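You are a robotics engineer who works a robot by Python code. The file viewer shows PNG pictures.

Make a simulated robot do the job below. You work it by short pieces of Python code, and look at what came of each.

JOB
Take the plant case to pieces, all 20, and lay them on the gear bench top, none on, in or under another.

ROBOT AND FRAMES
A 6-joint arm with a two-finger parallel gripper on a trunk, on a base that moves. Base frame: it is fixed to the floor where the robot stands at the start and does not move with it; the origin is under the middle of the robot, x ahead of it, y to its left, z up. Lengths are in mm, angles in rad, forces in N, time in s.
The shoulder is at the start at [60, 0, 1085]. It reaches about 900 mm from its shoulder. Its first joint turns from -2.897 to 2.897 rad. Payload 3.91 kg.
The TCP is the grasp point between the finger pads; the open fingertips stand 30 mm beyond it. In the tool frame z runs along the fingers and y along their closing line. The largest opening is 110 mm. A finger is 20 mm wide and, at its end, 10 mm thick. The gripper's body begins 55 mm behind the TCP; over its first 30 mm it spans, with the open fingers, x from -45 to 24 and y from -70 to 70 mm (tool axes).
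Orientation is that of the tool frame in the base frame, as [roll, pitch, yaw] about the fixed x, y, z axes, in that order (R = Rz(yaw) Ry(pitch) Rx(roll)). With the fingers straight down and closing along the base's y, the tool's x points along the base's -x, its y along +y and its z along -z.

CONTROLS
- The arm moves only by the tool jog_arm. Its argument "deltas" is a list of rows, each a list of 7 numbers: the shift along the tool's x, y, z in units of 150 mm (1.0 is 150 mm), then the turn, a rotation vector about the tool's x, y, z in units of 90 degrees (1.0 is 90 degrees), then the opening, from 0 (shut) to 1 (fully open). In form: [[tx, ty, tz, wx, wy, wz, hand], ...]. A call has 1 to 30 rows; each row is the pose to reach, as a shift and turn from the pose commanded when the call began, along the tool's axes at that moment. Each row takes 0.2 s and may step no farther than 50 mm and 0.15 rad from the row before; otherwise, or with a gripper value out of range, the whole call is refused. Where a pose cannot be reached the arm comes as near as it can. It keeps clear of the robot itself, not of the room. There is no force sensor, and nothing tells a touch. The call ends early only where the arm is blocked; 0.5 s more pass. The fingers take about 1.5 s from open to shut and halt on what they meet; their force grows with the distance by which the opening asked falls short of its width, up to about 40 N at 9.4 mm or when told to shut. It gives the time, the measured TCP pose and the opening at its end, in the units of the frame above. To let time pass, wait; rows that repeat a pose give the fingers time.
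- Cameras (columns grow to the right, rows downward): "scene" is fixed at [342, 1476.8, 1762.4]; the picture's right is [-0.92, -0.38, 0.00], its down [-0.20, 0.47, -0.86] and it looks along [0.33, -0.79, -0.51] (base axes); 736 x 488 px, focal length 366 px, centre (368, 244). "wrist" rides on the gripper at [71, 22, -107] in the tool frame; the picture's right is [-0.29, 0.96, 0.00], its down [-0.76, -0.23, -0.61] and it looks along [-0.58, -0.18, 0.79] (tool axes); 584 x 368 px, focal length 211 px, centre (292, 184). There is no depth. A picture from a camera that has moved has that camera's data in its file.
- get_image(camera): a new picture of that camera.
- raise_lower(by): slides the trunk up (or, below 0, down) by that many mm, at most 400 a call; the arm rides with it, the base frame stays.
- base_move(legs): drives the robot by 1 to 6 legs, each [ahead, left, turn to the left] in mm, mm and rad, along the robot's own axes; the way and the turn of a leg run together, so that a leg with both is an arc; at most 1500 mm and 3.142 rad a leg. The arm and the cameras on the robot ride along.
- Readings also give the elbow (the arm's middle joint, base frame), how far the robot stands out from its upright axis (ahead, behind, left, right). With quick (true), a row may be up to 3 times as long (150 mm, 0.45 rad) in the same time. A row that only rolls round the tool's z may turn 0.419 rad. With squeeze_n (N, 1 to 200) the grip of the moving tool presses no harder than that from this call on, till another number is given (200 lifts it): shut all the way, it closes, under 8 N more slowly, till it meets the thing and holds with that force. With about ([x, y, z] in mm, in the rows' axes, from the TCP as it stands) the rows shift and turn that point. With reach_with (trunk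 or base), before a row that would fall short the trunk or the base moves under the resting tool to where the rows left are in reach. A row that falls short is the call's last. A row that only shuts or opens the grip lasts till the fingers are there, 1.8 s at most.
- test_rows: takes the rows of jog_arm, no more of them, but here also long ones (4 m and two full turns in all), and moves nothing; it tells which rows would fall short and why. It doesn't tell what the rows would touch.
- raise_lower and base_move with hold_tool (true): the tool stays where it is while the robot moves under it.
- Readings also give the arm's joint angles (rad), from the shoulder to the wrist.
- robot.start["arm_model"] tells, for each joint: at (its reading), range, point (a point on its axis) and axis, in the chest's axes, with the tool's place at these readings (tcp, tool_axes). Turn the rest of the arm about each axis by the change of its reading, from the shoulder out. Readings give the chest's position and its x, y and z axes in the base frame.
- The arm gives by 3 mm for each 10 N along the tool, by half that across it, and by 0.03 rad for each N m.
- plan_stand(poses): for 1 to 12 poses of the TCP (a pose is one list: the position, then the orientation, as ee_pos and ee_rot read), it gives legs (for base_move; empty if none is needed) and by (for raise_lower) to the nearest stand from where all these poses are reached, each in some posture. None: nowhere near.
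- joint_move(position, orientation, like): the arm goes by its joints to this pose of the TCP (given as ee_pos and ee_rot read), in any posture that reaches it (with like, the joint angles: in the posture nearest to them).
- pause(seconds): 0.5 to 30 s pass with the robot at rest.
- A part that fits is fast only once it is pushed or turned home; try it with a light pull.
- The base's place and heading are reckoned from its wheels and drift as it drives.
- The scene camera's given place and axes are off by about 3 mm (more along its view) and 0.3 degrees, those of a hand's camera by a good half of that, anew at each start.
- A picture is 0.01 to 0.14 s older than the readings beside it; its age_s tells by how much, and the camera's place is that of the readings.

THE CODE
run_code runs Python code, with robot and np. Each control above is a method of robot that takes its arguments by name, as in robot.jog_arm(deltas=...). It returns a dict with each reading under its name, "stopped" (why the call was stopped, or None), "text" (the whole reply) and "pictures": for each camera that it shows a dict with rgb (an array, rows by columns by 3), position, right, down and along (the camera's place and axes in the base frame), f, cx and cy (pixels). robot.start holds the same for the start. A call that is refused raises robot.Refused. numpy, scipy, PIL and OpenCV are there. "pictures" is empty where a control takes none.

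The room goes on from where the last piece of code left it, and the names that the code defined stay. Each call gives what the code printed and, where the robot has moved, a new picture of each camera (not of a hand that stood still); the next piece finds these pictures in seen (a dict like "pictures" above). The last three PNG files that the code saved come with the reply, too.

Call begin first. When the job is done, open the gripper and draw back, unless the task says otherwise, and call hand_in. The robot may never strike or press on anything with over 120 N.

Request:
begin()

```text
The code runs in /workdir/runs/start0.
time_s: 0.0
ee_pos: [393.3, -61.2, 1230.0]
ee_rot: [3.141, 0.0, 3.141]
width: 109.9
joint angles: [0.185, 0.086, 0.0, 1.438, 0.0, 1.618, -0.185]
elbow: [62.8, 1.7, 1453.6]
trunk travel left (down, up): [-525.0, 65.0]
robot x, y, heading: [0.2, -1.9, -0.0]
stands out: [438.0, 296.0, 296.0, 296.0]
chest position: [0.7, 0.4, 1083.7]
chest axes: [[1.0, 0.0, -0.0002], [0.0, 1.0, -0.0003], [0.0002, 0.0003, 1.0]]
at 0 s; pictures: scene, wrist
```

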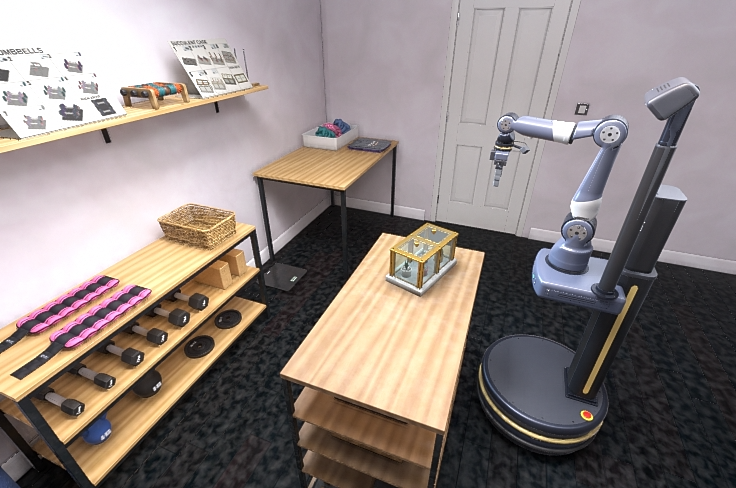

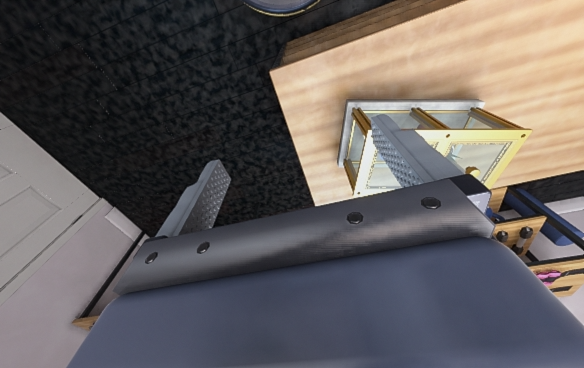

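```python
from PIL import Image
import cv2
print({k:v for k,v in robot.start.items() if k not in('pictures',)})
for k,p in robot.start['pictures'].items():
    print(k,{a:b for a,b in p.items() if a!='rgb'})
S=robot.start['pictures']['scene']['rgb']
def crop(img,box,s,name):
    Image.fromarray(img).crop(box).resize((int((box[2]-box[0])*s),int((box[3]-box[1])*s)),Image.LANCZOS).save(name)
crop(S,(370,205,480,305),9,'a.png')
crop(S,(160,30,270,105),9,'b.png')
```

```text
{'stopped': None, 'text': 'time_s: 0.0\nee_pos: [393.3, -61.2, 1230.0]\nee_rot: [3.141, 0.0, 3.141]\nwidth: 109.9\njoint angles: [0.185, 0.086, 0.0, 1.438, 0.0, 1.618, -0.185]\nelbow: [62.8, 1.7, 1453.6]\ntrunk travel left (down, up): [-525.0, 65.0]\nrobot x, y, heading: [0.2, -1.9, -0.0]\nstands out: [438.0, 296.0, 296.0, 296.0]\nchest position: [0.7, 0.4, 1083.7]\nchest axes: [[1.0, 0.0, -0.0002], [0.0, 1.0, -0.0003], [0.0002, 0.0003, 1.0]]', 'time_s': 0.0, 'ee_pos': [393.3, -61.2, 1230.0], 'ee_rot': [3.141, 0.0, 3.141], 'width': 109.9, 'joint angles': [0.185, 0.086, 0.0, 1.438, 0.0, 1.618, -0.185], 'elbow': [62.8, 1.7, 1453.6], 'trunk travel left (down, up)': [-525.0, 65.0], 'robot x, y, heading': [0.2, -1.9, -0.0], 'stands out': [438.0, 296.0, 296.0, 296.0], 'chest position': [0.7, 0.4, 1083.7], 'chest axes': [[1.0, 0.0, -0.0002], [0.0, 1.0, -0.0003], [0.0002, 0.0003, 1.0]], 'arm_model': {'at': [0.18448, 0.08587, 0.0, 1.4385, 0.0, 1.61722, -0.18431], 'range': [[-2.86234, 2.86234], [-1.46608, 2.05949], [0.0, 0.0], [0.03491, 2.6529], [-2.86234, 2.86234], [-2.00713, 2.00713], [-3.00197, 3.00197]], 'point': [[59.8, -0.3, -165.5], [59.7, -0.4, 0.2], [68.9, -2.1, 109.0], [61.0, -0.8, 365.4], [167.9, -20.7, 340.4], [392.3, -62.6, 351.1], [392.3, -62.5, 281.1]], 'axis': [[0.0002, 0.0003, -1.0], [0.1834, 0.983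, 0.0004], [0.0, 0.0, 0.0], [0.1834, 0.983, 0.0004], [0.982, -0.1832, 0.0465], [0.1834, 0.983, 0.0003], [0.0002, 0.0003, -1.0]], 'slides': [False, False, False, False, False, False, False], 'tcp': [392.3, -62.5, 146.1], 'tool_axes': [[-1.0, 0.0001, -0.0002], [0.0001, 1.0, 0.0003], [0.0002, 0.0003, -1.0]]}}
scene {'position': array([ 342. , 1476.8, 1762.4]), 'right': array([-0.9236, -0.3833,  0.    ]), 'down': array([-0.1967,  0.4741, -0.8582]), 'along': array([ 0.3289, -0.7927, -0.5133]), 'f': 366.4, 'cx': 368.0, 'cy': 244.0, 'age_s': 0.025}
wrist {'position': array([ 321.2,  -39.6, 1337.6]), 'right': array([2.914e-01, 9.566e-01, 1.000e-04]), 'down': array([ 0.76  , -0.2317,  0.6072]), 'along': array([ 0.5809, -0.1769, -0.7945]), 'f': 210.9, 'cx': 292.0, 'cy': 184.0, 'age_s': 0.035}
at 0 s; pictures: a.png, b.png
```

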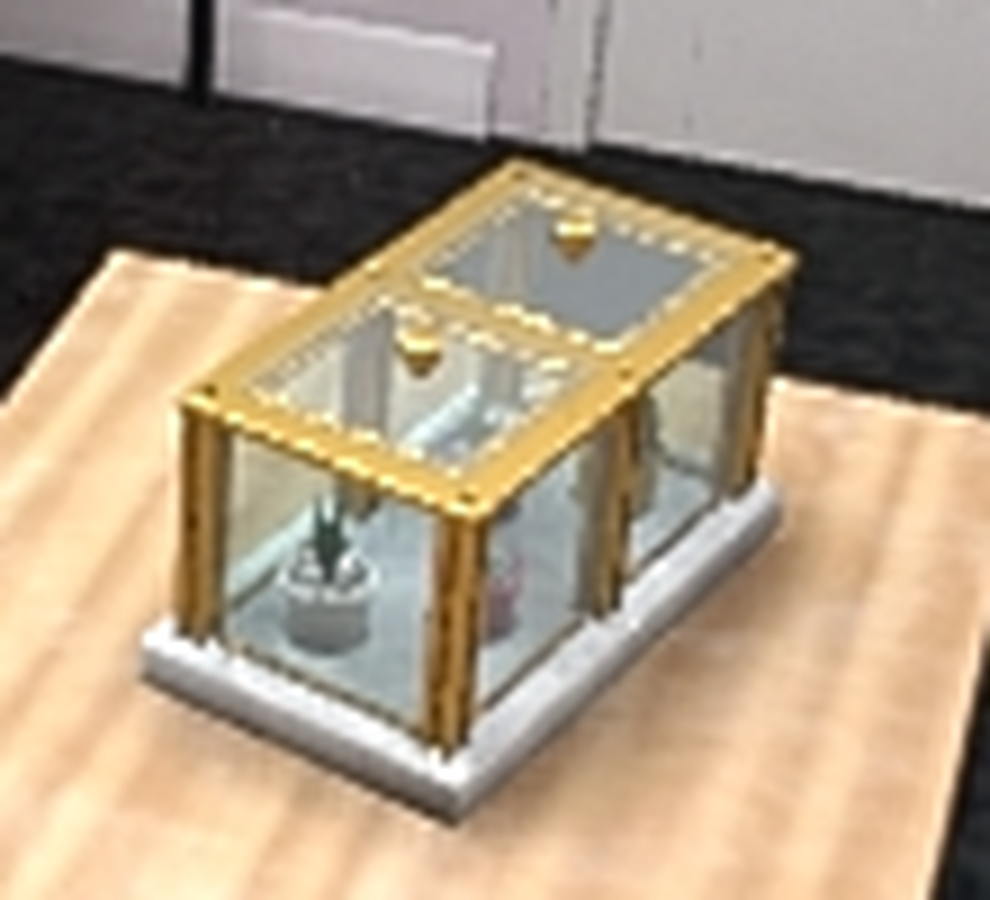

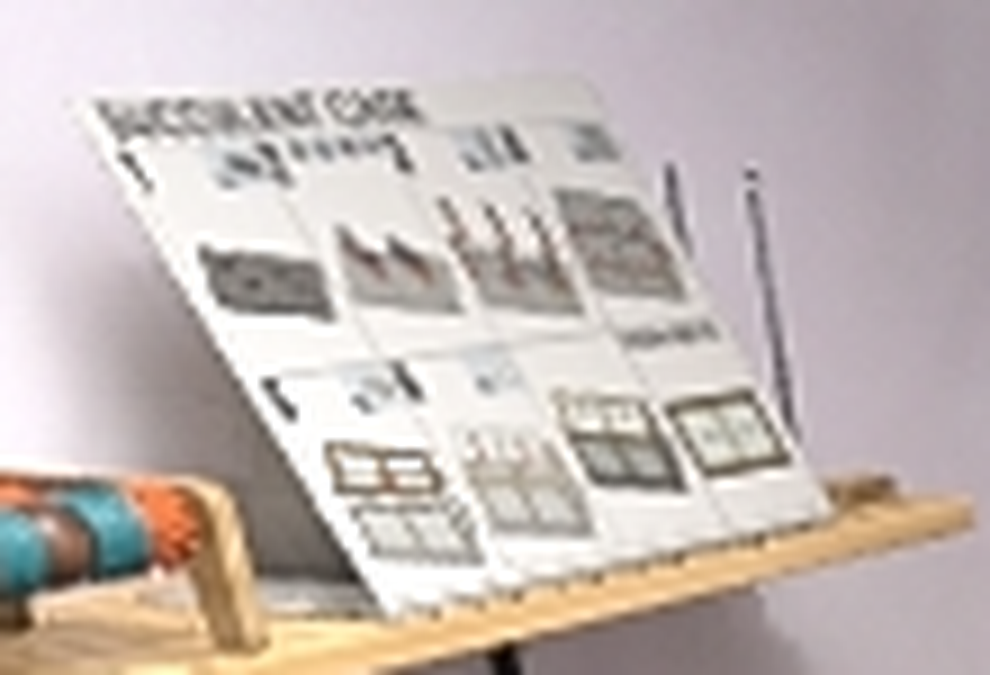

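```python
from scipy.spatial.transform import Rotation as Rot
import time
np.set_printoptions(precision=1,suppress=True,linewidth=160)
def ray(c,u,v):
    d=c['along']+c['right']*(u-c['cx'])/c['f']+c['down']*(v-c['cy'])/c['f']
    return np.array(c['position'],float),d/np.linalg.norm(d)
def onz(c,u,v,z):
    o,d=ray(c,u,v); return o+d*(z-o[2])/d[2]
def onplane(c,u,v,p0,n):
    o,d=ray(c,u,v); n=np.array(n,float); return o+d*((np.array(p0)-o)@n)/(d@n)
def proj(c,P):
    q=np.array(P,float)-c['position']
    z=q@c['along']
    return np.stack([c['cx']+c['f']*(q@c['right'])/z,c['cy']+c['f']*(q@c['down'])/z],-1)
def tri(obs):
    A=np.zeros((3,3));b=np.zeros(3)
    for c,u,v in obs:
        o,d=ray(c,u,v);M=np.eye(3)-np.outer(d,d);A+=M;b+=M@o
    P=np.linalg.solve(A,b)
    return P,[np.round(proj(c,P)-[u,v],1).tolist() for c,u,v in obs]
S0=robot.start['pictures']['scene'];W0=robot.start['pictures']['wrist']
print(tri([(S0,484.5,252),(W0,270,70)]))
print(tri([(S0,458.5,233.5),(W0,377,110)]))
print(tri([(S0,456.5,260.5),(W0,346,100)]))
for z in (750,):
  for uv in [(484.5,252),(383,233),(280,375),(443,432)]: print(onz(S0,*uv,z))
crop(W0['rgb'],(320,80,550,220),4.5,'a.png')
crop(S,(0,180,520,488),2.2,'b.png')
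```

```text
(array([ 390.4, -108.6,  828.7]), [[1.2, 0.4], [0.8, 3.0]])
(array([491.9,  61.6, 986.9]), [[3.8, 2.4], [0.9, 11.5]])
(array([497.4,  37.1, 840.2]), [[1.3, 0.7], [0.3, 3.0]])
[ 400.9 -243.8  750. ]
[ 958.7 -231.4  750. ]
[935.  821.2 750. ]
[383.3 810.2 750. ]
at 0 s; pictures: a.png, b.png
```

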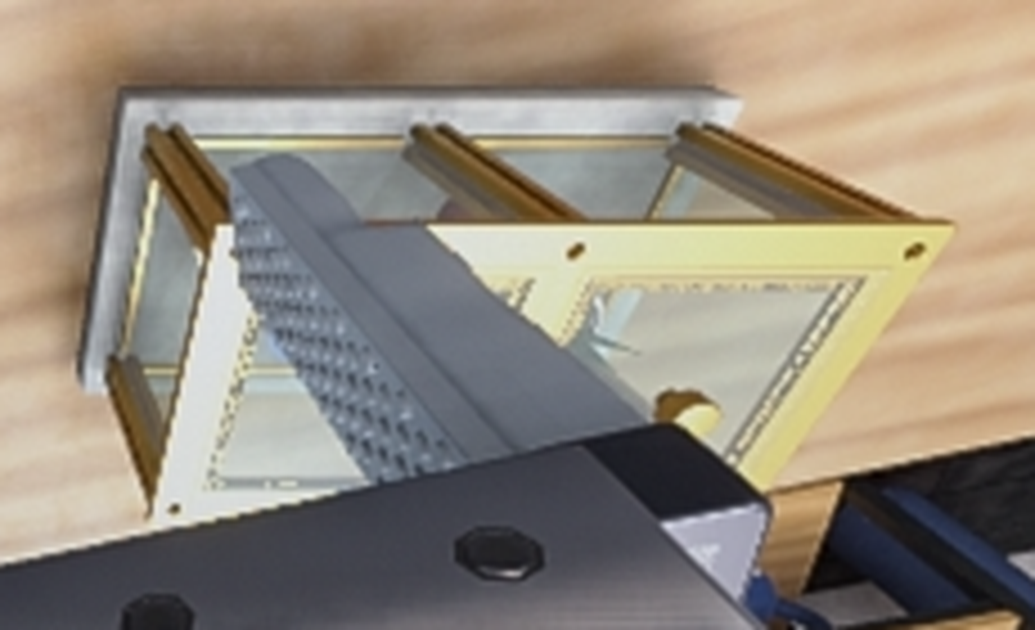

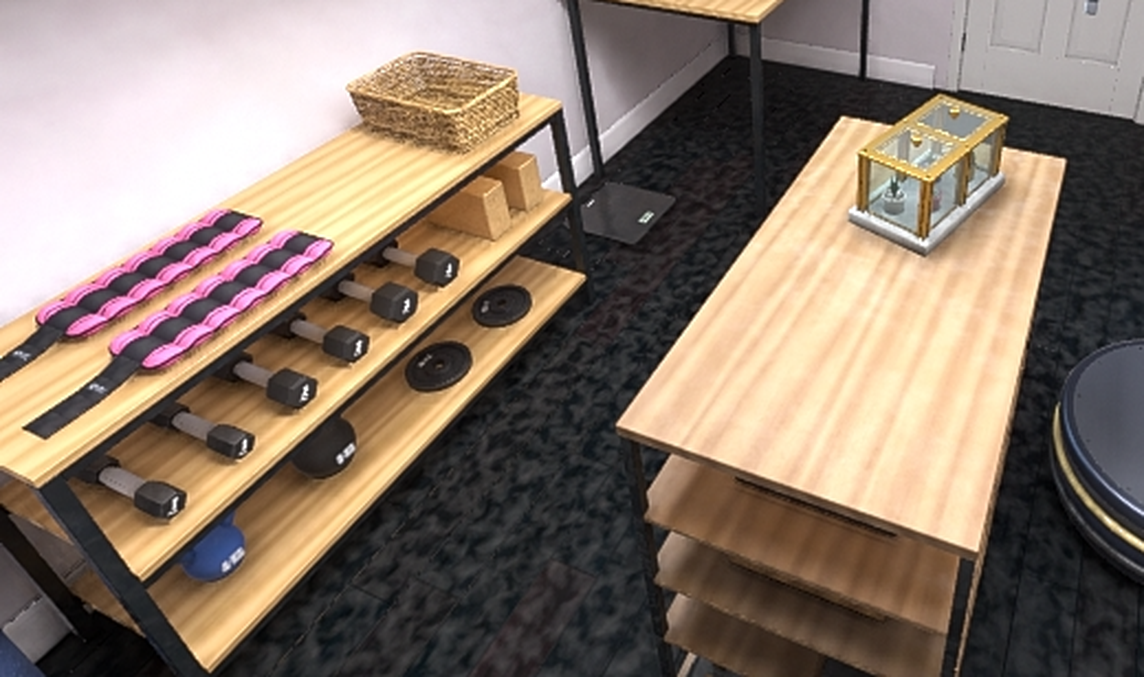

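```python
ST={'r':robot.start,'w':1.0}
RD=np.diag([-1.,1,-1])
def Rz(a): return Rot.from_euler('z',a,degrees=True).as_matrix()
def Ry(a): return Rot.from_euler('y',a,degrees=True).as_matrix()
def Rx(a): return Rot.from_euler('x',a,degrees=True).as_matrix()
def ori(psi=0,tilt=0,side=0): return Rz(psi)@RD@Ry(tilt)@Rx(side)
def cur():
    r=ST['r']; return np.array(r['ee_pos'],float),Rot.from_euler('xyz',r['ee_rot']).as_matrix()
def upd(r):
    if 'ee_pos' in r: ST['r']=r
    if r.get('stopped'): print('STOPPED:',r['stopped'])
    return r
def rows_to(wps,step=40,rstep=0.13,p0=None,R0=None):
    P0,RR0=cur()
    if p0 is not None: P0=p0
    if R0 is not None: RR0=R0
    rows=[];pa,Ra=P0,RR0
    for (p,R,w) in wps:
        p=np.array(p,float)
        rv=Rot.from_matrix(Ra.T@R).as_rotvec()
        n=int(max(1,np.ceil(np.linalg.norm(p-pa)/step),np.ceil(np.linalg.norm(rv)/rstep)))
        for i in range(1,n+1):
            pi=pa+(p-pa)*i/n; Ri=Ra@Rot.from_rotvec(rv*i/n).as_matrix()
            rows.append((pi,Ri,w))
        pa,Ra=p,R
    return rows
def enc(rows,P0,R0):
    return [list(map(float,np.r_[R0.T@(p-P0)/150,Rot.from_matrix(R0.T@R).as_rotvec()/(np.pi/2),w])) for p,R,w in rows]
def move(p=None,R=None,w=None,step=40,rstep=0.13,**kw):
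    P0,R0=cur()
    if p is None: p=P0
    if R is None: R=R0
    if w is not None: ST['w']=float(np.clip(w/110,0,1))
    rows=rows_to([(p,R,ST['w'])],step,rstep)
    Pb,Rb=P0,R0
    while rows:
        k=min(len(rows),20 if len(rows)>30 else 30)
        ch=rows[:k];rows=rows[k:]
        r=upd(robot.jog_arm(deltas=enc(ch,Pb,Rb),**kw))
        if r.get('stopped'): break
        Pb,Rb=ch[-1][0],ch[-1][1]
    return r
def info():
    r=ST['r'];print('t',r['time_s'],'pos',r['ee_pos'],'rot',r['ee_rot'],'w',r['width'],'q',r['joint angles'])
PICS={}
def snap(name,cam='wrist'):
    r=robot.get_image(camera=cam);c=r['pictures'][cam];PICS[name]=c;return c
r=move([520,190,1150],ori(0,0));info();print(r['text']);print(r['pictures'].keys())
c=snap('v1');crop(c['rgb'],(100,0,484,240),3,'a.png')
```

```text
t 2.8 pos [519.3, 189.3, 1149.0] rot [-3.14, 0.0, 3.141] w 109.9 q [-0.389, 0.546, 0.0, 1.105, 0.0, 1.491, 0.389]
time_s: 2.8
ee_pos: [519.3, 189.3, 1149.0]
ee_rot: [-3.14, 0.0, 3.141]
width: 109.9
joint angles: [-0.389, 0.546, 0.0, 1.105, 0.0, 1.491, 0.389]
elbow: [210.1, 64.8, 1410.3]
joints allow a turn about the tool's z of: [2.618, -3.316]
trunk travel left (down, up): [-525.0, 65.0]
robot x, y, heading: [0.2, -1.9, -0.0]
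stands out: [570.0, 296.0, 296.0, 296.0]
chest position: [1.2, 0.9, 1083.7]
chest axes: [[1.0, 0.0, -0.0007], [0.0, 1.0, -0.0008], [0.0007, 0.0008, 1.0]]
dict_keys([])
at 3 s; pictures: scene, wrist, a.png
```

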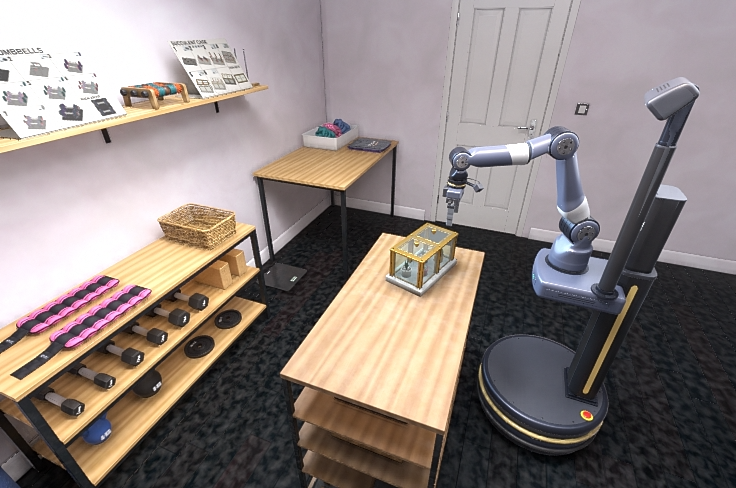

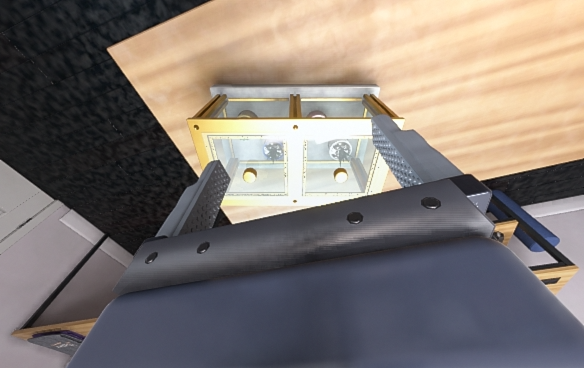

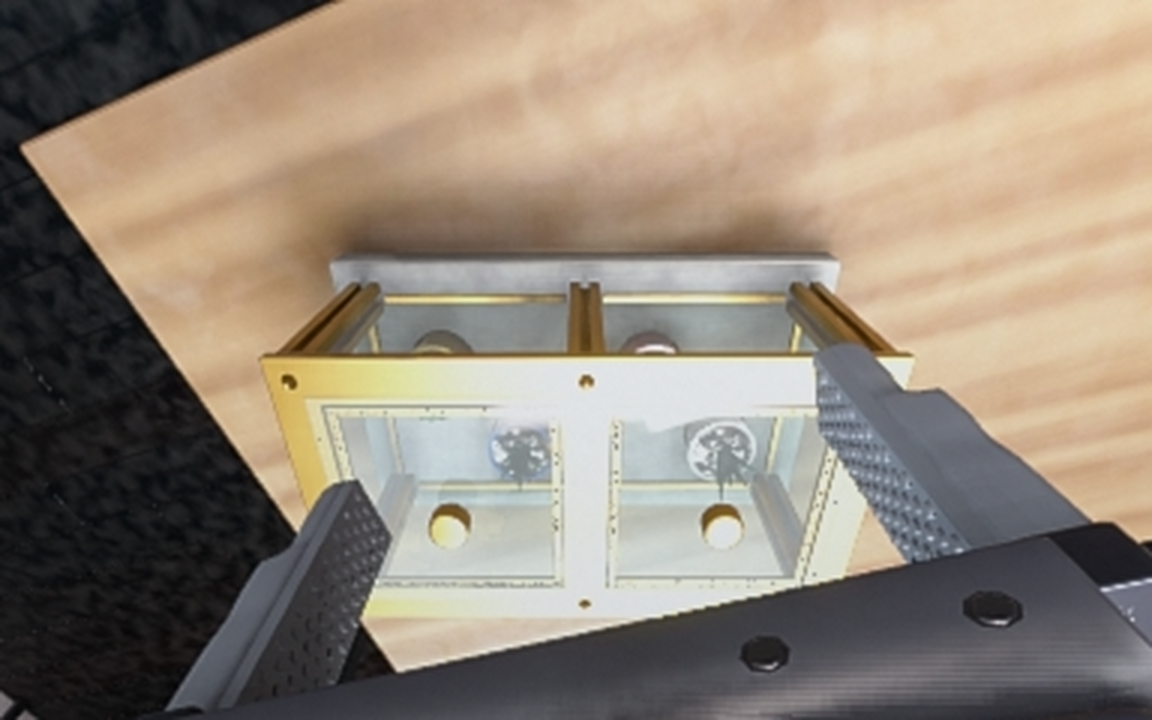

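```python
def show(c,box=(100,0,484,240),s=3,name='a.png',pts=None,lines=None,grid=True):
    img=np.array(Image.fromarray(c['rgb']).crop(box).resize((int((box[2]-box[0])*s),int((box[3]-box[1])*s)),Image.BICUBIC))
    img=np.ascontiguousarray(img)
    T=lambda uv:(int(round((uv[0]-box[0])*s)),int(round((uv[1]-box[1])*s)))
    if grid:
        g=20 if s<6 else 10
        for u in range((box[0]//g+1)*g,box[2],g):
            x=T((u,0))[0];cv2.line(img,(x,0),(x,8),(255,0,0),1);cv2.putText(img,str(u),(x-12,20),0,0.38,(255,0,0),1)
        for v in range((box[1]//g+1)*g,box[3],g):
            y=T((0,v))[1];cv2.line(img,(0,y),(8,y),(255,0,0),1);cv2.putText(img,str(v),(10,y+4),0,0.38,(255,0,0),1)
    if pts is not None:
        for P in pts:
            cv2.drawMarker(img,T(proj(c,P)),(255,0,0),cv2.MARKER_CROSS,9,1)
    if lines is not None:
        for L in lines:
            for a,b in zip(L[:-1],L[1:]):
                if (np.array(a)-c['position'])@c['along']>5 and (np.array(b)-c['position'])@c['along']>5:
                    cv2.line(img,T(proj(c,a)),T(proj(c,b)),(0,200,255),1,cv2.LINE_AA)
    Image.fromarray(img).save(name)
r=move([610,170,1100],ori(0,0));info()
c=snap('v2');show(c,name='a.png')
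r=move([520,195,1090],ori(0,-25));info()
c=snap('v3');show(c,name='b.png')
```

```text
t 3.9 pos [611.8, 169.0, 1102.4] rot [-3.14, -0.002, 3.141] w 109.9 q [-0.297, 0.806, 0.0, 0.826, 0.0, 1.51, 0.297]
t 5.2 pos [516.8, 194.6, 1088.7] rot [3.138, 0.444, 3.138] w 109.9 q [-0.483, 0.412, 0.0, 1.552, -0.276, 0.801, 0.641]
at 5 s; pictures: scene, wrist, a.png, b.png
```

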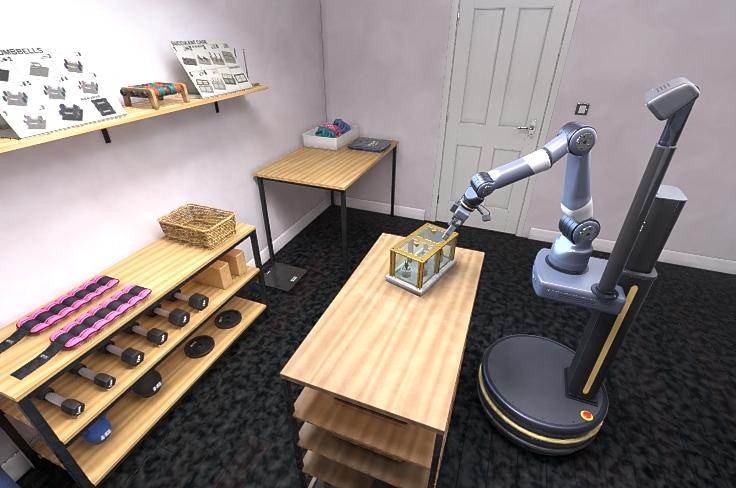

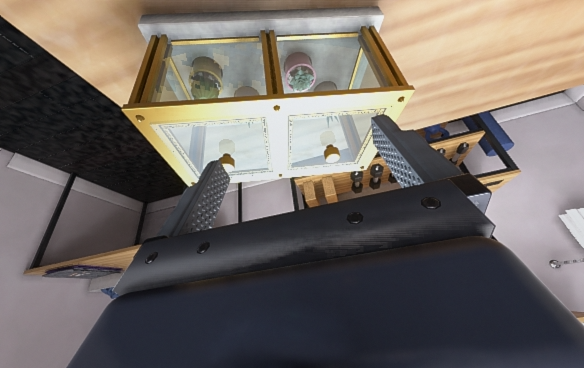

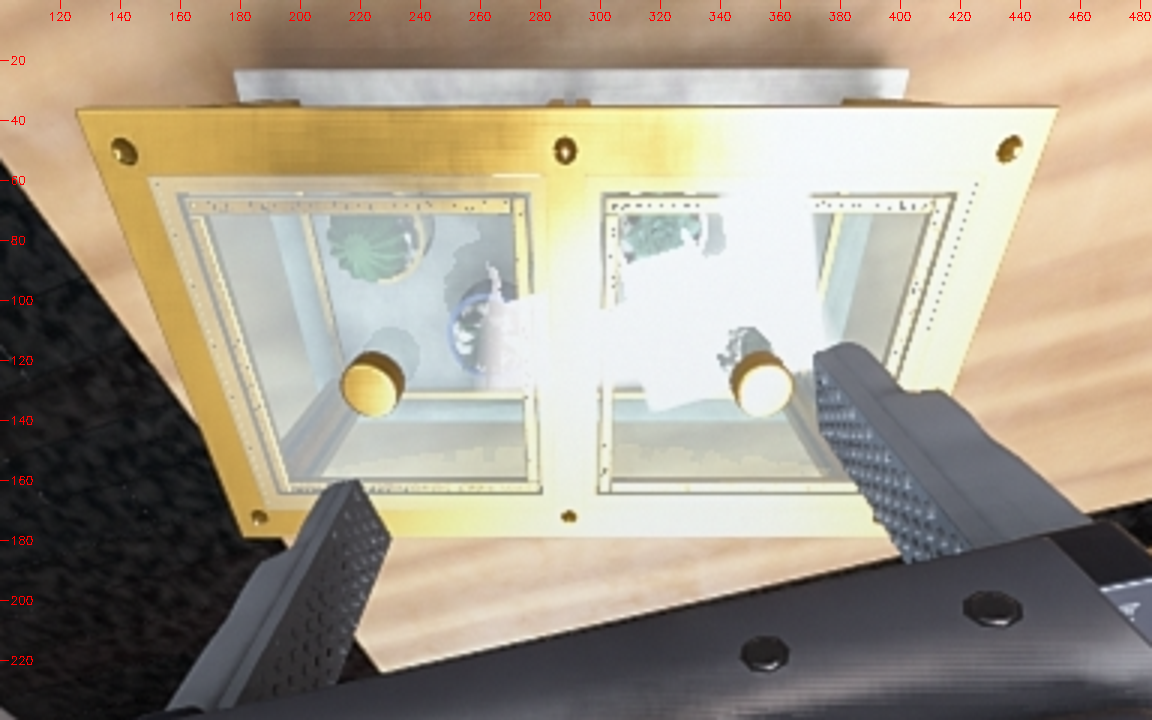

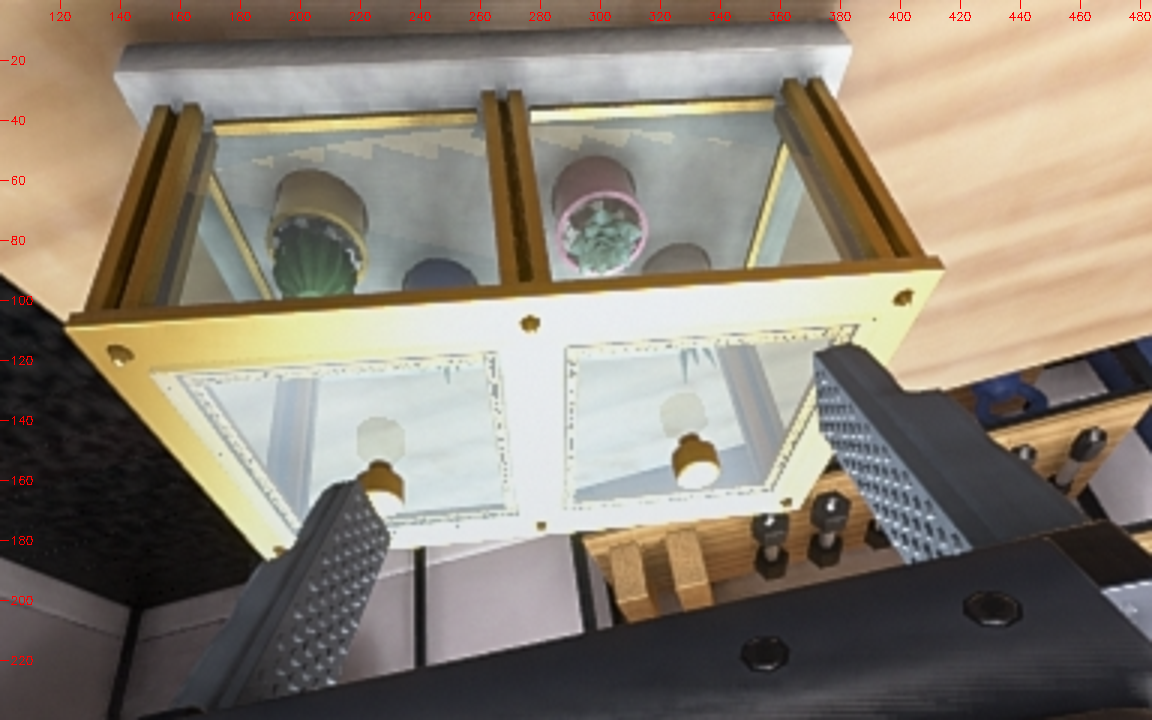

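```python
v1,v2,v3=PICS['v1'],PICS['v2'],PICS['v3']
def q(c,x,y,box=(100,0),s=3): return (c,box[0]+x/s,box[1]+y/s)
F={}
F['cNL']=[q(v1,261,357),q(v2,77,109),q(v3,68,324)]
F['cNR']=[q(v1,914,357),q(v2,1059,107),q(v3,944,268)]
F['hNL']=[q(v1,289,381),q(v2,124,152),q(v3,120,355)]
F['hNM']=[q(v1,586,381),q(v2,565,150),q(v3,530,323)]
F['hNR']=[q(v2,1010,149),q(v3,903,297)]
F['hFL']=[q(v2,259,517),q(v3,279,551)]
F['hFM']=[q(v1,584,603),q(v2,569,516),q(v3,541,525)]
F['kL']=[q(v1,449,530),q(v2,371,389)]
F['kR']=[q(v1,722,530),q(v2,763,388),q(v3,698,473)]
F['bNL']=[q(v1,331,263),q(v2,234,70),q(v3,114,73)]
F['bNR']=[q(v1,839,261),q(v2,908,69),q(v3,851,44)]
F['bNLb']=[q(v1,340,255),q(v3,126,45)]
F['tab']=[q(v1,20,147),(W0,270,70),(S0,484.5,252)]
for k,o in F.items(): print(k,*tri(o))
for c in(v1,v2,v3):print(c['position'],c['age_s'])
```

```text
cNL [505.9  45.3 976.4] [[0.5, 0.0], [-1.2, 0.0], [0.3, -0.4]]
cNR [590.4 326.4 978.8] [[0.6, -0.1], [-1.5, 0.2], [0.4, 0.2]]
hNL [519.   52.8 979.8] [[0.4, 0.4], [-1.8, -0.4], [0.8, -0.7]]
hNM [558.2 182.8 979.1] [[0.5, -0.1], [-1.3, 0.2], [0.6, -0.1]]
hNR [597.5 313.8 979.7] [[-0.8, 0.2], [0.6, -0.0]]
hFL [649.3  13.7 979.6] [[-1.1, 0.2], [0.8, -0.4]]
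hFM [687.5 143.9 980.3] [[0.6, -0.1], [-1.0, 0.2], [0.2, -0.1]]
kL [605.1  97.5 998. ] [[0.6, -0.3], [-0.8, 0.4]]
kR [ 641.5  228.  1003.1] [[0.7, -0.1], [-1.0, 0.1], [0.0, 0.1]]
bNL [494.8  40.4 842. ] [[0.2, -0.1], [-0.9, 0.0], [0.8, -0.2]]
bNR [584.6 338.3 840.7] [[0.4, -0.1], [-0.9, 0.1], [0.3, 0.1]]
bNLb [495.4  37.5 815.8] [[0.2, 0.1], [-0.3, -0.2]]
tab [ 390.  -107.3  827.9] [[-1.1, 1.0], [1.3, 2.5], [1.3, 0.7]]
[ 448.2  211.  1256.7] 0.025
[ 540.6  193.3 1208.6] 0.021
[ 405.8  217.6 1154.9] 0.04
at 5 s; pictures: none, as the robot has not moved
```

```python
def settle(t=0.5): return upd(robot.pause(seconds=t))
def snap(name,cam='wrist',wait=True):
    if wait: settle(0.5)
    r=robot.get_image(camera=cam);c=dict(r['pictures'][cam]);c['tcp']=cur();PICS[name]=c;return c
move([600,170,1110],ori(0,0))
move([620,160,1100],ori(75,0));info();c=snap('v4');info();show(c,name='a.png',box=(60,0,524,260),s=2.5)
move([590,170,1100],ori(-100,0));info();c=snap('v5');info();show(c,name='b.png',box=(60,0,524,260),s=2.5)
move([600,160,1085],ori(-5,0));info();c=snap('v6');info();show(c,name='c.png',box=(60,0,524,260),s=2.5)
```

```text
t 9.2 pos [620.0, 161.5, 1100.9] rot [3.141, 0.0, -1.829] w 109.9 q [-0.278, 0.826, 0.0, 0.801, 0.002, 1.513, -1.035]
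t 9.7 pos [620.0, 161.6, 1100.9] rot [-3.142, 0.002, -1.832] w 109.9 q [-0.279, 0.826, 0.0, 0.801, 0.002, 1.513, -1.031]
t 14.9 pos [591.3, 169.5, 1098.9] rot [-3.137, 0.002, 1.394] w 109.9 q [-0.309, 0.749, 0.0, 0.934, 0.0, 1.463, 2.054]
t 15.4 pos [591.3, 169.4, 1098.9] rot [-3.136, 0.0, 1.398] w 109.9 q [-0.309, 0.749, 0.0, 0.934, 0.0, 1.463, 2.051]
t 18.4 pos [599.6, 160.3, 1085.3] rot [-3.138, 0.001, 3.053] w 109.9 q [-0.288, 0.771, 0.0, 0.937, -0.005, 1.431, 0.375]
t 18.9 pos [599.6, 160.4, 1085.3] rot [-3.138, 0.001, 3.052] w 109.9 q [-0.29, 0.771, 0.0, 0.937, -0.005, 1.431, 0.379]
at 19 s; pictures: scene, wrist, a.png, b.png, c.png
```

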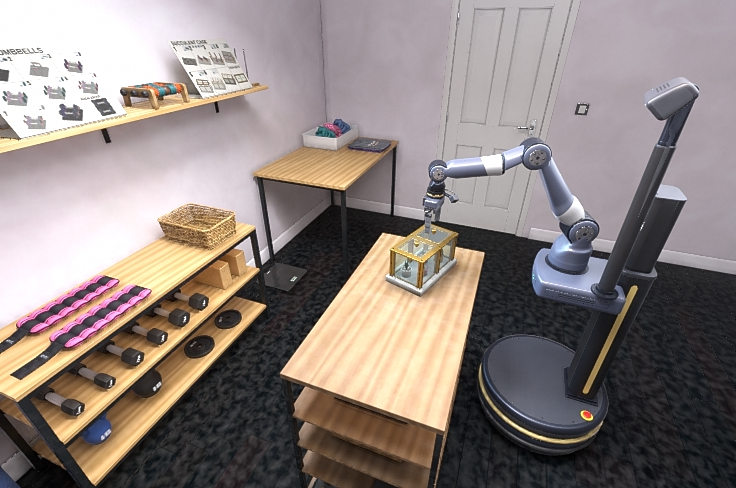

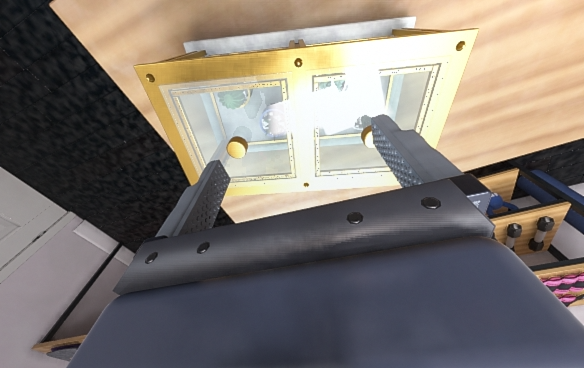

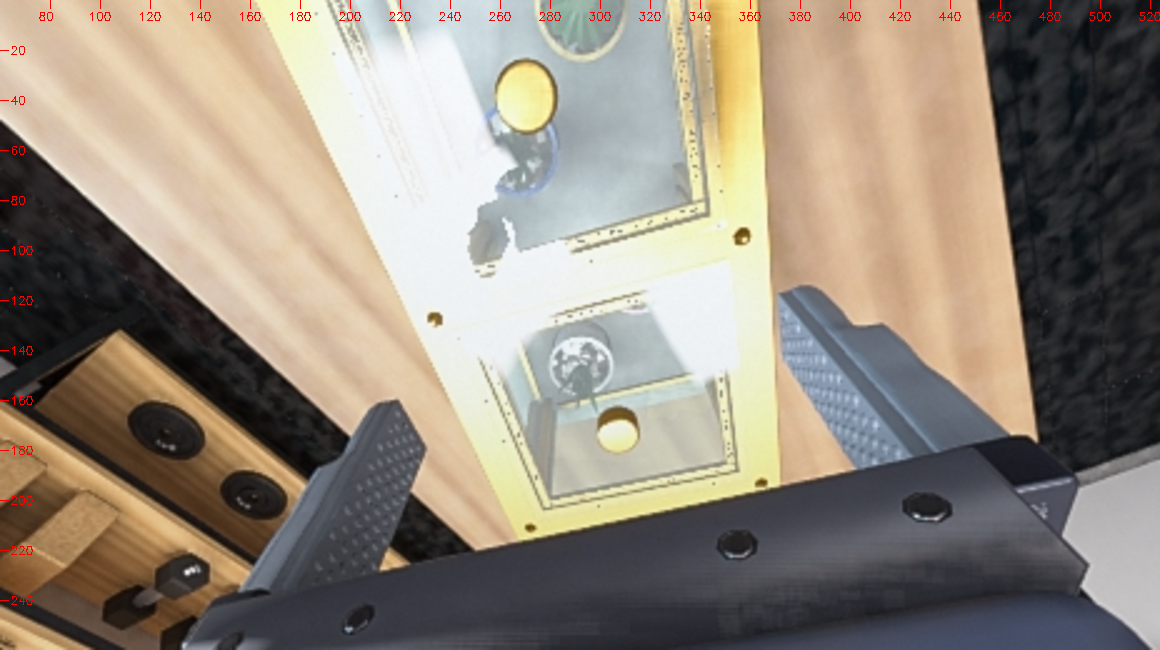

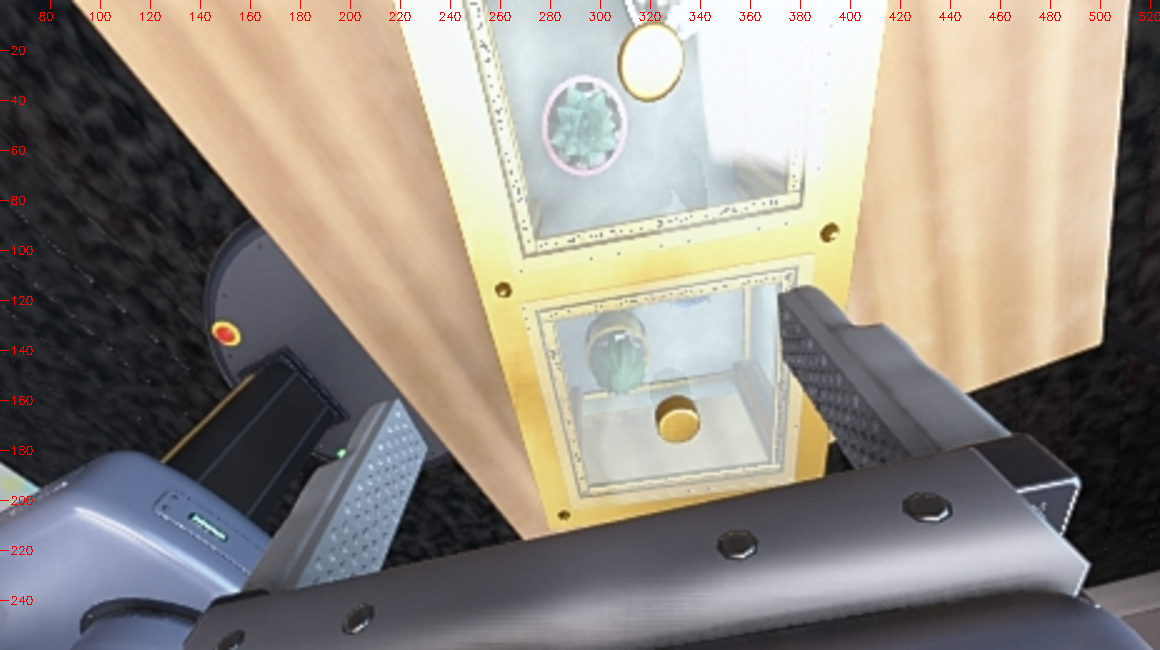

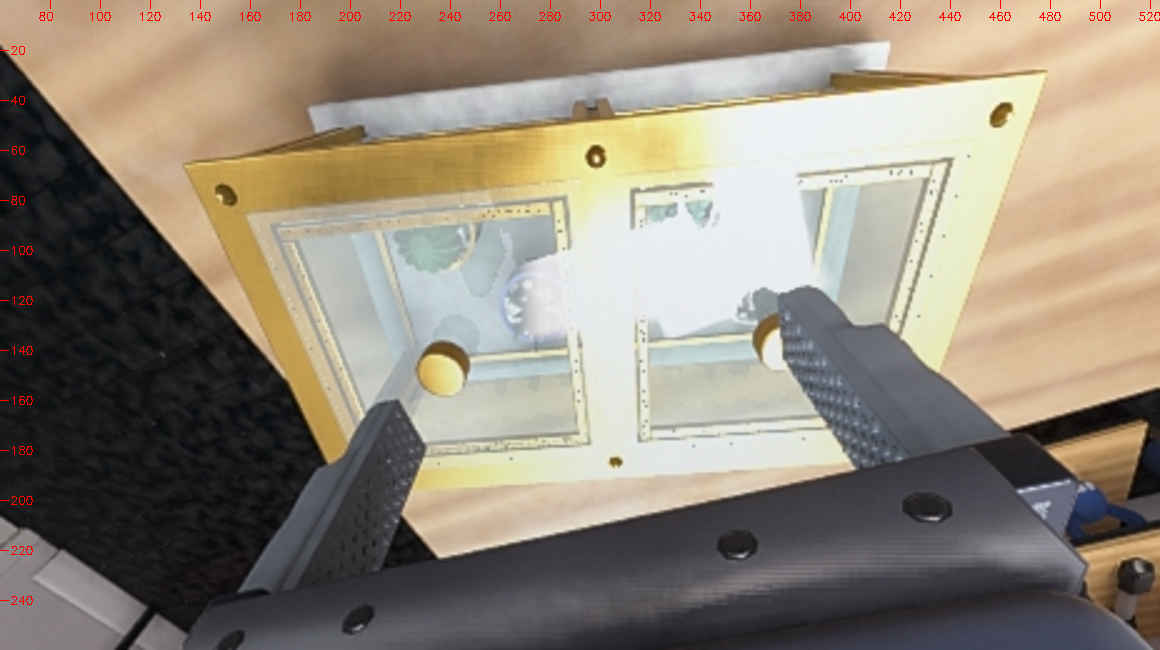

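```python
from scipy.optimize import least_squares
v4,v5,v6=PICS['v4'],PICS['v5'],PICS['v6']
def q2(c,x,y): return q(c,x,y,(60,0),2.5)
F['hNM']+=[q2(v4,742,236),q2(v5,503,289),q2(v6,596,156)]
F['hFM']+=[q2(v4,434,319),q2(v5,829,233),q2(v6,615,461)]
F['hNR']+=[q2(v4,761,483),q2(v6,1002,115)]
F['hNL']+=[q2(v5,563,515),q2(v6,225,195)]
F['kL']+=[q2(v4,526,96),q2(v5,678,424),q2(v6,441,374)]
F['kR']+=[q2(v4,618,434),q2(v5,651,60)]
F['cNL']+=[q2(v6,184,164)];F['cNR']+=[q2(v6,1047,70)]
F['bNL']+=[q2(v6,308,106)];F['bNR']+=[q2(v6,889,41)]
F['tab']=F['tab'][:2]
def corr(c,x):
    Rc=np.c_[c['right'],c['down'],c['along']]
    R2=Rc@Rot.from_rotvec(x[3:6]).as_matrix()
    d=dict(c);d['position']=np.array(c['position'])+Rc@x[:3];d['right'],d['down'],d['along']=R2.T
    return d
views=[W0,v1,v2,v3,v4,v5,v6];sig={id(v):s for v,s in zip(views,[0.5,1.5,1.5,1.5,.4,.4,.4])}
keys=list(F)
def res(x):
    out=[x[:3]/2.0,x[3:6]/0.003]
    cs={}
    for i,v in enumerate(views):
        e=x[6+6*i:12+6*i];cs[id(v)]=corr(v,x[:6]+e);out+=[e[:3]/sig[id(v)],e[3:]/(sig[id(v)]*0.003)]
    o=6+6*len(views)
    for j,k in enumerate(keys):
        for c,u,v in F[k]: out.append((proj(cs[id(c)],x[o+3*j:o+3*j+3])-[u,v])/0.35)
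    return np.concatenate(out)
x0=np.r_[np.zeros(6+6*len(views)),np.concatenate([tri(F[k])[0] for k in keys])]
s=least_squares(res,x0,x_scale='jac');CX=s.x[:6]
print(s.cost,len(s.fun),CX[:3],np.degrees(CX[3:])*10)
for i in range(len(views)): print(s.x[6+6*i:9+6*i],s.x[9+6*i:12+6*i]*1000)
o=6+6*len(views);PT={k:s.x[o+3*j:o+3*j+3] for j,k in enumerate(keys)}
for k in PT: print(k,PT[k])
d=PT['hNR']-PT['hNL'];print(np.linalg.norm(d),np.degrees(np.arctan2(-d[0],d[1])))
d=PT['hFM']-PT['hNM'];print(np.linalg.norm(d),np.degrees(np.arctan2(d[1],d[0])))
print((PT['hFM']+PT['hNM'])/2,(PT['kL']+PT['kR'])/2)
```

```text
15.129241173399507 154 [-1.5 -0.7 -0.5] [-0.8 -1.1  0.8]
[-0.   0.2  0.1] [-1.1 -0.1 -0.1]
[ 0.6  0.3 -0.9] [ 1.4  0.9 -0.7]
[-1.2  0.  -1.1] [-1.5 -1.4  1.1]
[ 0.7  0.5 -0.5] [ 1.7 -0.6 -0.2]
[-0.2  0.2  0.2] [-0.4 -0.3 -0.1]
[ 0.2 -0.   0.2] [-0.   0.6 -0.3]
[-0.1 -0.4 -0.3] [ 0.7 -0.5  0.6]
cNL [504.   44.1 977.4]
cNR [589.4 325.3 978.5]
hNL [517.4  51.3 980.2]
hNM [556.8 181.4 979.5]
hNR [596.8 312.2 979.3]
hFL [647.7  11.  979.7]
hFM [686.8 141.7 980.1]
kL [ 602.1   96.5 1001.5]
kR [ 641.9  226.8 1001.4]
bNL [493.1  38.4 841.5]
bNR [584.4 337.6 838.9]
bNLb [493.9  36.3 815.2]
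tab [ 386.  -112.   818.8]
272.74858676061314 -16.931152511115016
135.8516253144954 -16.96078661037061
[621.8 161.6 979.8] [ 622.   161.6 1001.4]
at 19 s; pictures: none, as the robot has not moved
```

```python
AM=robot.start['arm_model'];JI=[0,1,3,4,5,6]
def fk(q7,chest=None,full=False):
    if chest is None: chest=(np.array(ST['r']['chest position']),np.array(ST['r']['chest axes']).T)
    R=chest[1].copy();t=chest[0].copy();pts=[]
    for j in JI:
        p=np.array(AM['point'][j]);a=np.array(AM['axis'][j]);a=a/np.linalg.norm(a)
        pts.append(R@p+t)
        Rj=Rot.from_rotvec(a*(q7[j]-AM['at'][j])).as_matrix()
        t=t+R@(p-Rj@p);R=R@Rj
    P=R@np.array(AM['tcp'])+t;RT=R@np.array(AM['tool_axes']).T
    return (P,RT,pts) if full else (P,RT)
LO=np.array([AM['range'][j][0] for j in JI]);HI=np.array([AM['range'][j][1] for j in JI])
def q7(q): return np.array([q[0],q[1],0,q[2],q[3],q[4],q[5]])
def ik(P,R,seed=None,chest=None):
    if seed is None: seed=ST['r']['joint angles']
    x0=np.clip(np.array(seed)[JI],LO+1e-3,HI-1e-3)
    def f(x):
        p,r=fk(q7(x),chest);return np.r_[(p-P)/200,Rot.from_matrix(r@R.T).as_rotvec()]
    s=least_squares(f,x0,bounds=(LO,HI));return q7(s.x),np.linalg.norm(s.fun)*200
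print(fk(ST['r']['joint angles'])[0],ST['r']['ee_pos'])
def snap(name,cam='wrist',wait=True):
    if wait: settle(0.5)
    r=robot.get_image(camera=cam);c=dict(r['pictures'][cam])
    if cam=='wrist': c=corr(c,CX)
    c['tcp']=cur();PICS[name]=c;return c
CC=np.array([621.8,161.6,0]);YAW=-16.95
def cs(a,b,z): return CC+Rz(YAW)@np.array([a,b,z],float)
def tocs(P): return Rz(-YAW)@(np.array(P)-CC)
move([560,250,1200],ori(0,0))
move([520,420,1200],ori(45,0));c=snap('t1');info();show(c,name='a.png',box=(0,0,584,280),s=2)
move([620,20,1200],ori(-20,0));c=snap('t2');info();show(c,name='b.png',box=(0,0,584,280),s=2)
```

```text
[ 598.5  159.1 1085.5] [599.6, 160.4, 1085.3]
t 22.7 pos [520.0, 419.5, 1200.1] rot [3.138, 0.001, -2.369] w 109.9 q [-0.735, 1.059, 0.0, 0.066, 0.003, 2.012, -0.035]
t 26.5 pos [621.1, 20.0, 1202.3] rot [-3.138, 0.004, 2.798] w 109.9 q [-0.037, 0.74, 0.0, 0.644, -0.003, 1.754, 0.379]
at 27 s; pictures: scene, wrist, a.png, b.png
```

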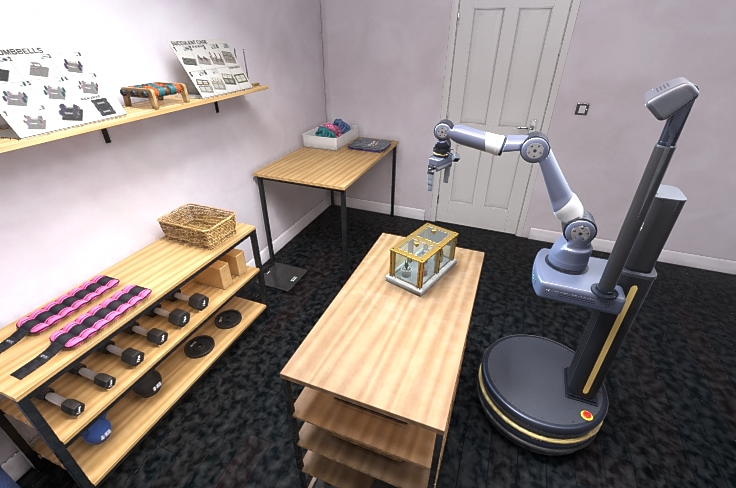

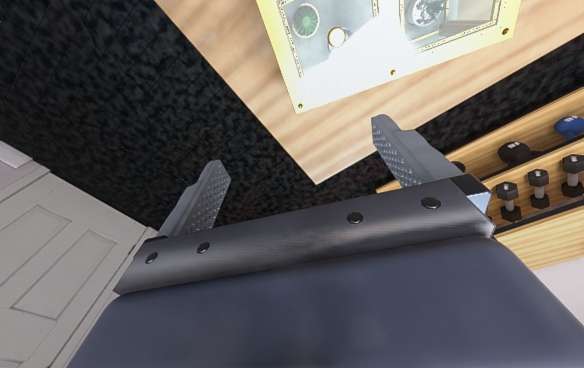

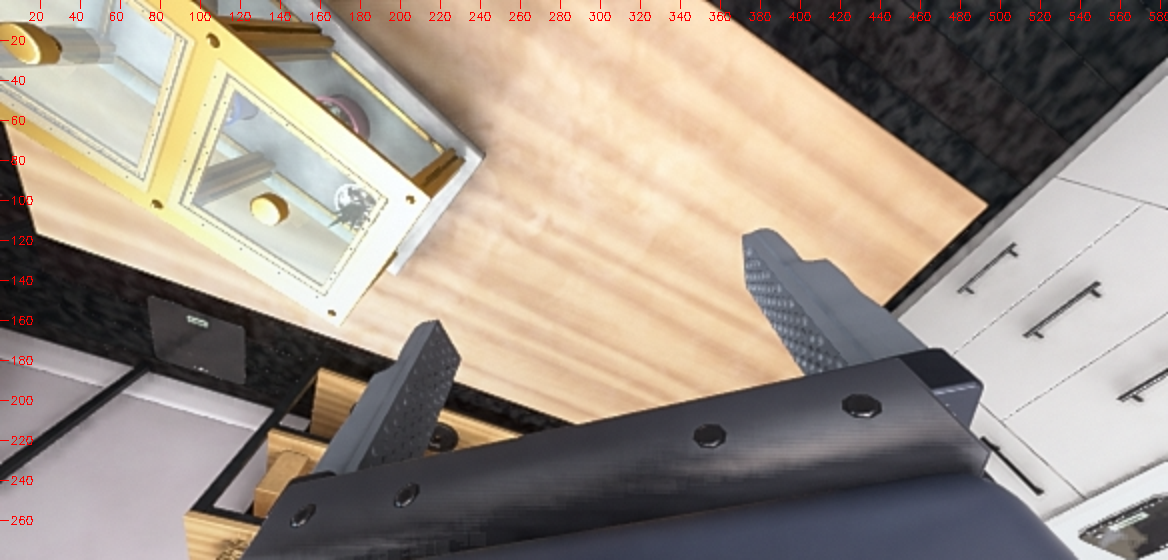

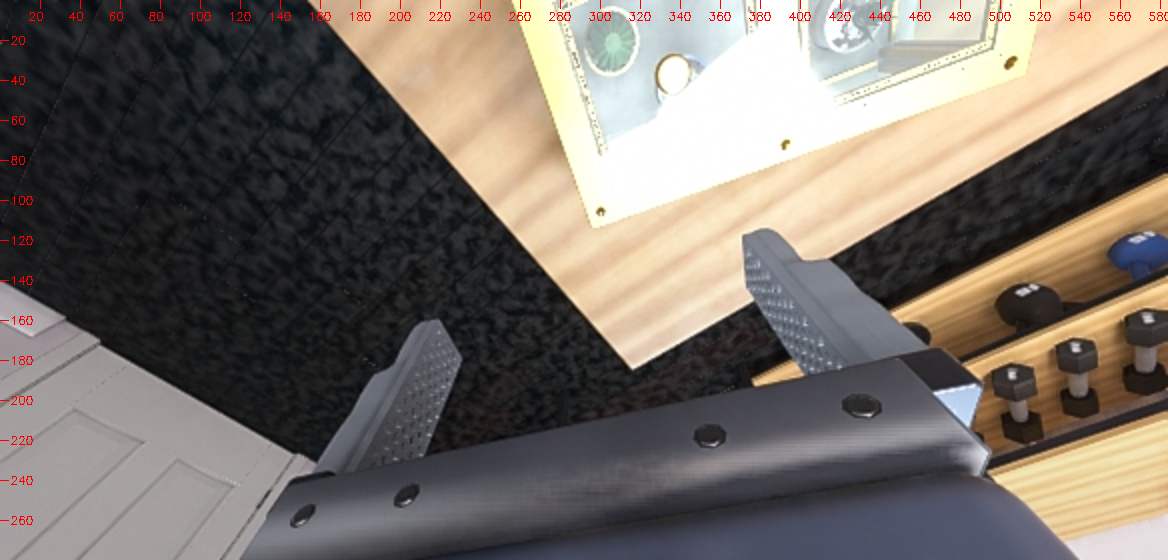

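```python
t1,t2=PICS['t1'],PICS['t2']
v5c=corr(v5,CX);v1c=corr(v1,CX);W0c=corr(W0,CX)
print('far right',tri([(t1,18,116),(t2,316.5,184.5),q2(v5c,1102,343)]))
print('near left',tri([(t1,494,101.7),(S0,443,432)]))
print('near right',tri([(W0c,270,70),q(v1c,20,147),(S0,484.5,252)]))
for z in(815,820,825):
    print(z,onz(t1,494,101.7,z),onz(t2,316.5,184.5,z),onz(v1c,106.7,49,z),[onz(S0,*uv,z) for uv in [(484.5,252),(383,233),(280,375),(443,432)]])
for x in (1500,1600,1700,1800): print(onplane(S0,215,70,[x,0,0],[1,0,0]),onplane(S0,255,225,[x,0,0],[1,0,0]))
```

```text
far right (array([ 905.5, -108. ,  817.7]), [[-0.2, 1.5], [-0.7, -0.5], [-0.9, -0.1]])
near left (array([376.1, 854.8, 818.8]), [[-1.8, 1.8], [1.7, 0.4]])
near right (array([ 389.3, -109.2,  827.1]), [[1.4, 2.5], [-0.6, 1.5], [1.4, 0.7]])
815 [371.1 858.  815. ] [ 910.3 -108.4  815. ] [ 386.1 -115.3  815. ] [array([ 397.1, -133.3,  815. ]), array([ 919.1, -121.8,  815. ]), array([896.9, 863.2, 815. ]), array([380.7, 853. , 815. ])]
820 [371.9 853.2 820. ] [ 906.7 -106.6  820. ] [ 386.8 -111.6  820. ] [array([ 396.8, -124.9,  820. ]), array([ 916.1, -113.3,  820. ]), array([894. , 866.5, 820. ]), array([380.5, 856.3, 820. ])]
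825 [372.8 848.4 825. ] [ 903.2 -104.9  825. ] [ 387.5 -108.   825. ] [array([ 396.5, -116.4,  825. ]), array([ 913. , -104.9,  825. ]), array([891.1, 869.7, 825. ]), array([380.3, 859.6, 825. ])]
[1500.   247.4 1610.8] [1500.   179.4  892.3]
[1600.   141.3 1597.8] [1600.    67.3  817.2]
[1700.    35.1 1584.7] [1700.   -44.7  742.1]
[1800.   -71.1 1571.6] [1800.  -156.8  666.9]
at 27 s; pictures: none, as the robot has not moved
```

```python
ZT=819.0
def eul(R): return Rot.from_matrix(R).as_euler('xyz').tolist()
def jmove(P,R,like=None):
    kw={} if like is None else {'like':[float(x) for x in like]}
    return upd(robot.joint_move(position=[float(x) for x in P],orientation=eul(R),**kw))
np.set_printoptions(precision=2)
P=[880,0,1330];R=ori(0,-85)
qq,e=ik(P,R,[0,0.7,0,0.6,0,0.2,0]);print(qq,e)
jmove(P,R,qq);info()
c=snap('leaf');show(c,box=(0,0,584,280),s=2,name='a.png')
print(proj(c,[1750,-20,1575]))
u,v=proj(c,[1750,-20,1575]).astype(int)
show(c,box=(u-100,max(v-65,0),u+100,v+65),s=6,name='b.png',grid=False)
```

```text
[-0.    0.95  0.    0.46 -0.    0.25  0.  ] 2.5785546731655057e-10
t 29.1 pos [880.4, 0.7, 1329.7] rot [-3.115, 1.485, -3.114] w 109.9 q [0.0, 0.948, 0.0, 0.452, -0.002, 0.255, 0.0]
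[307.89 125.92]
at 30 s; pictures: scene, wrist, a.png, b.png
```

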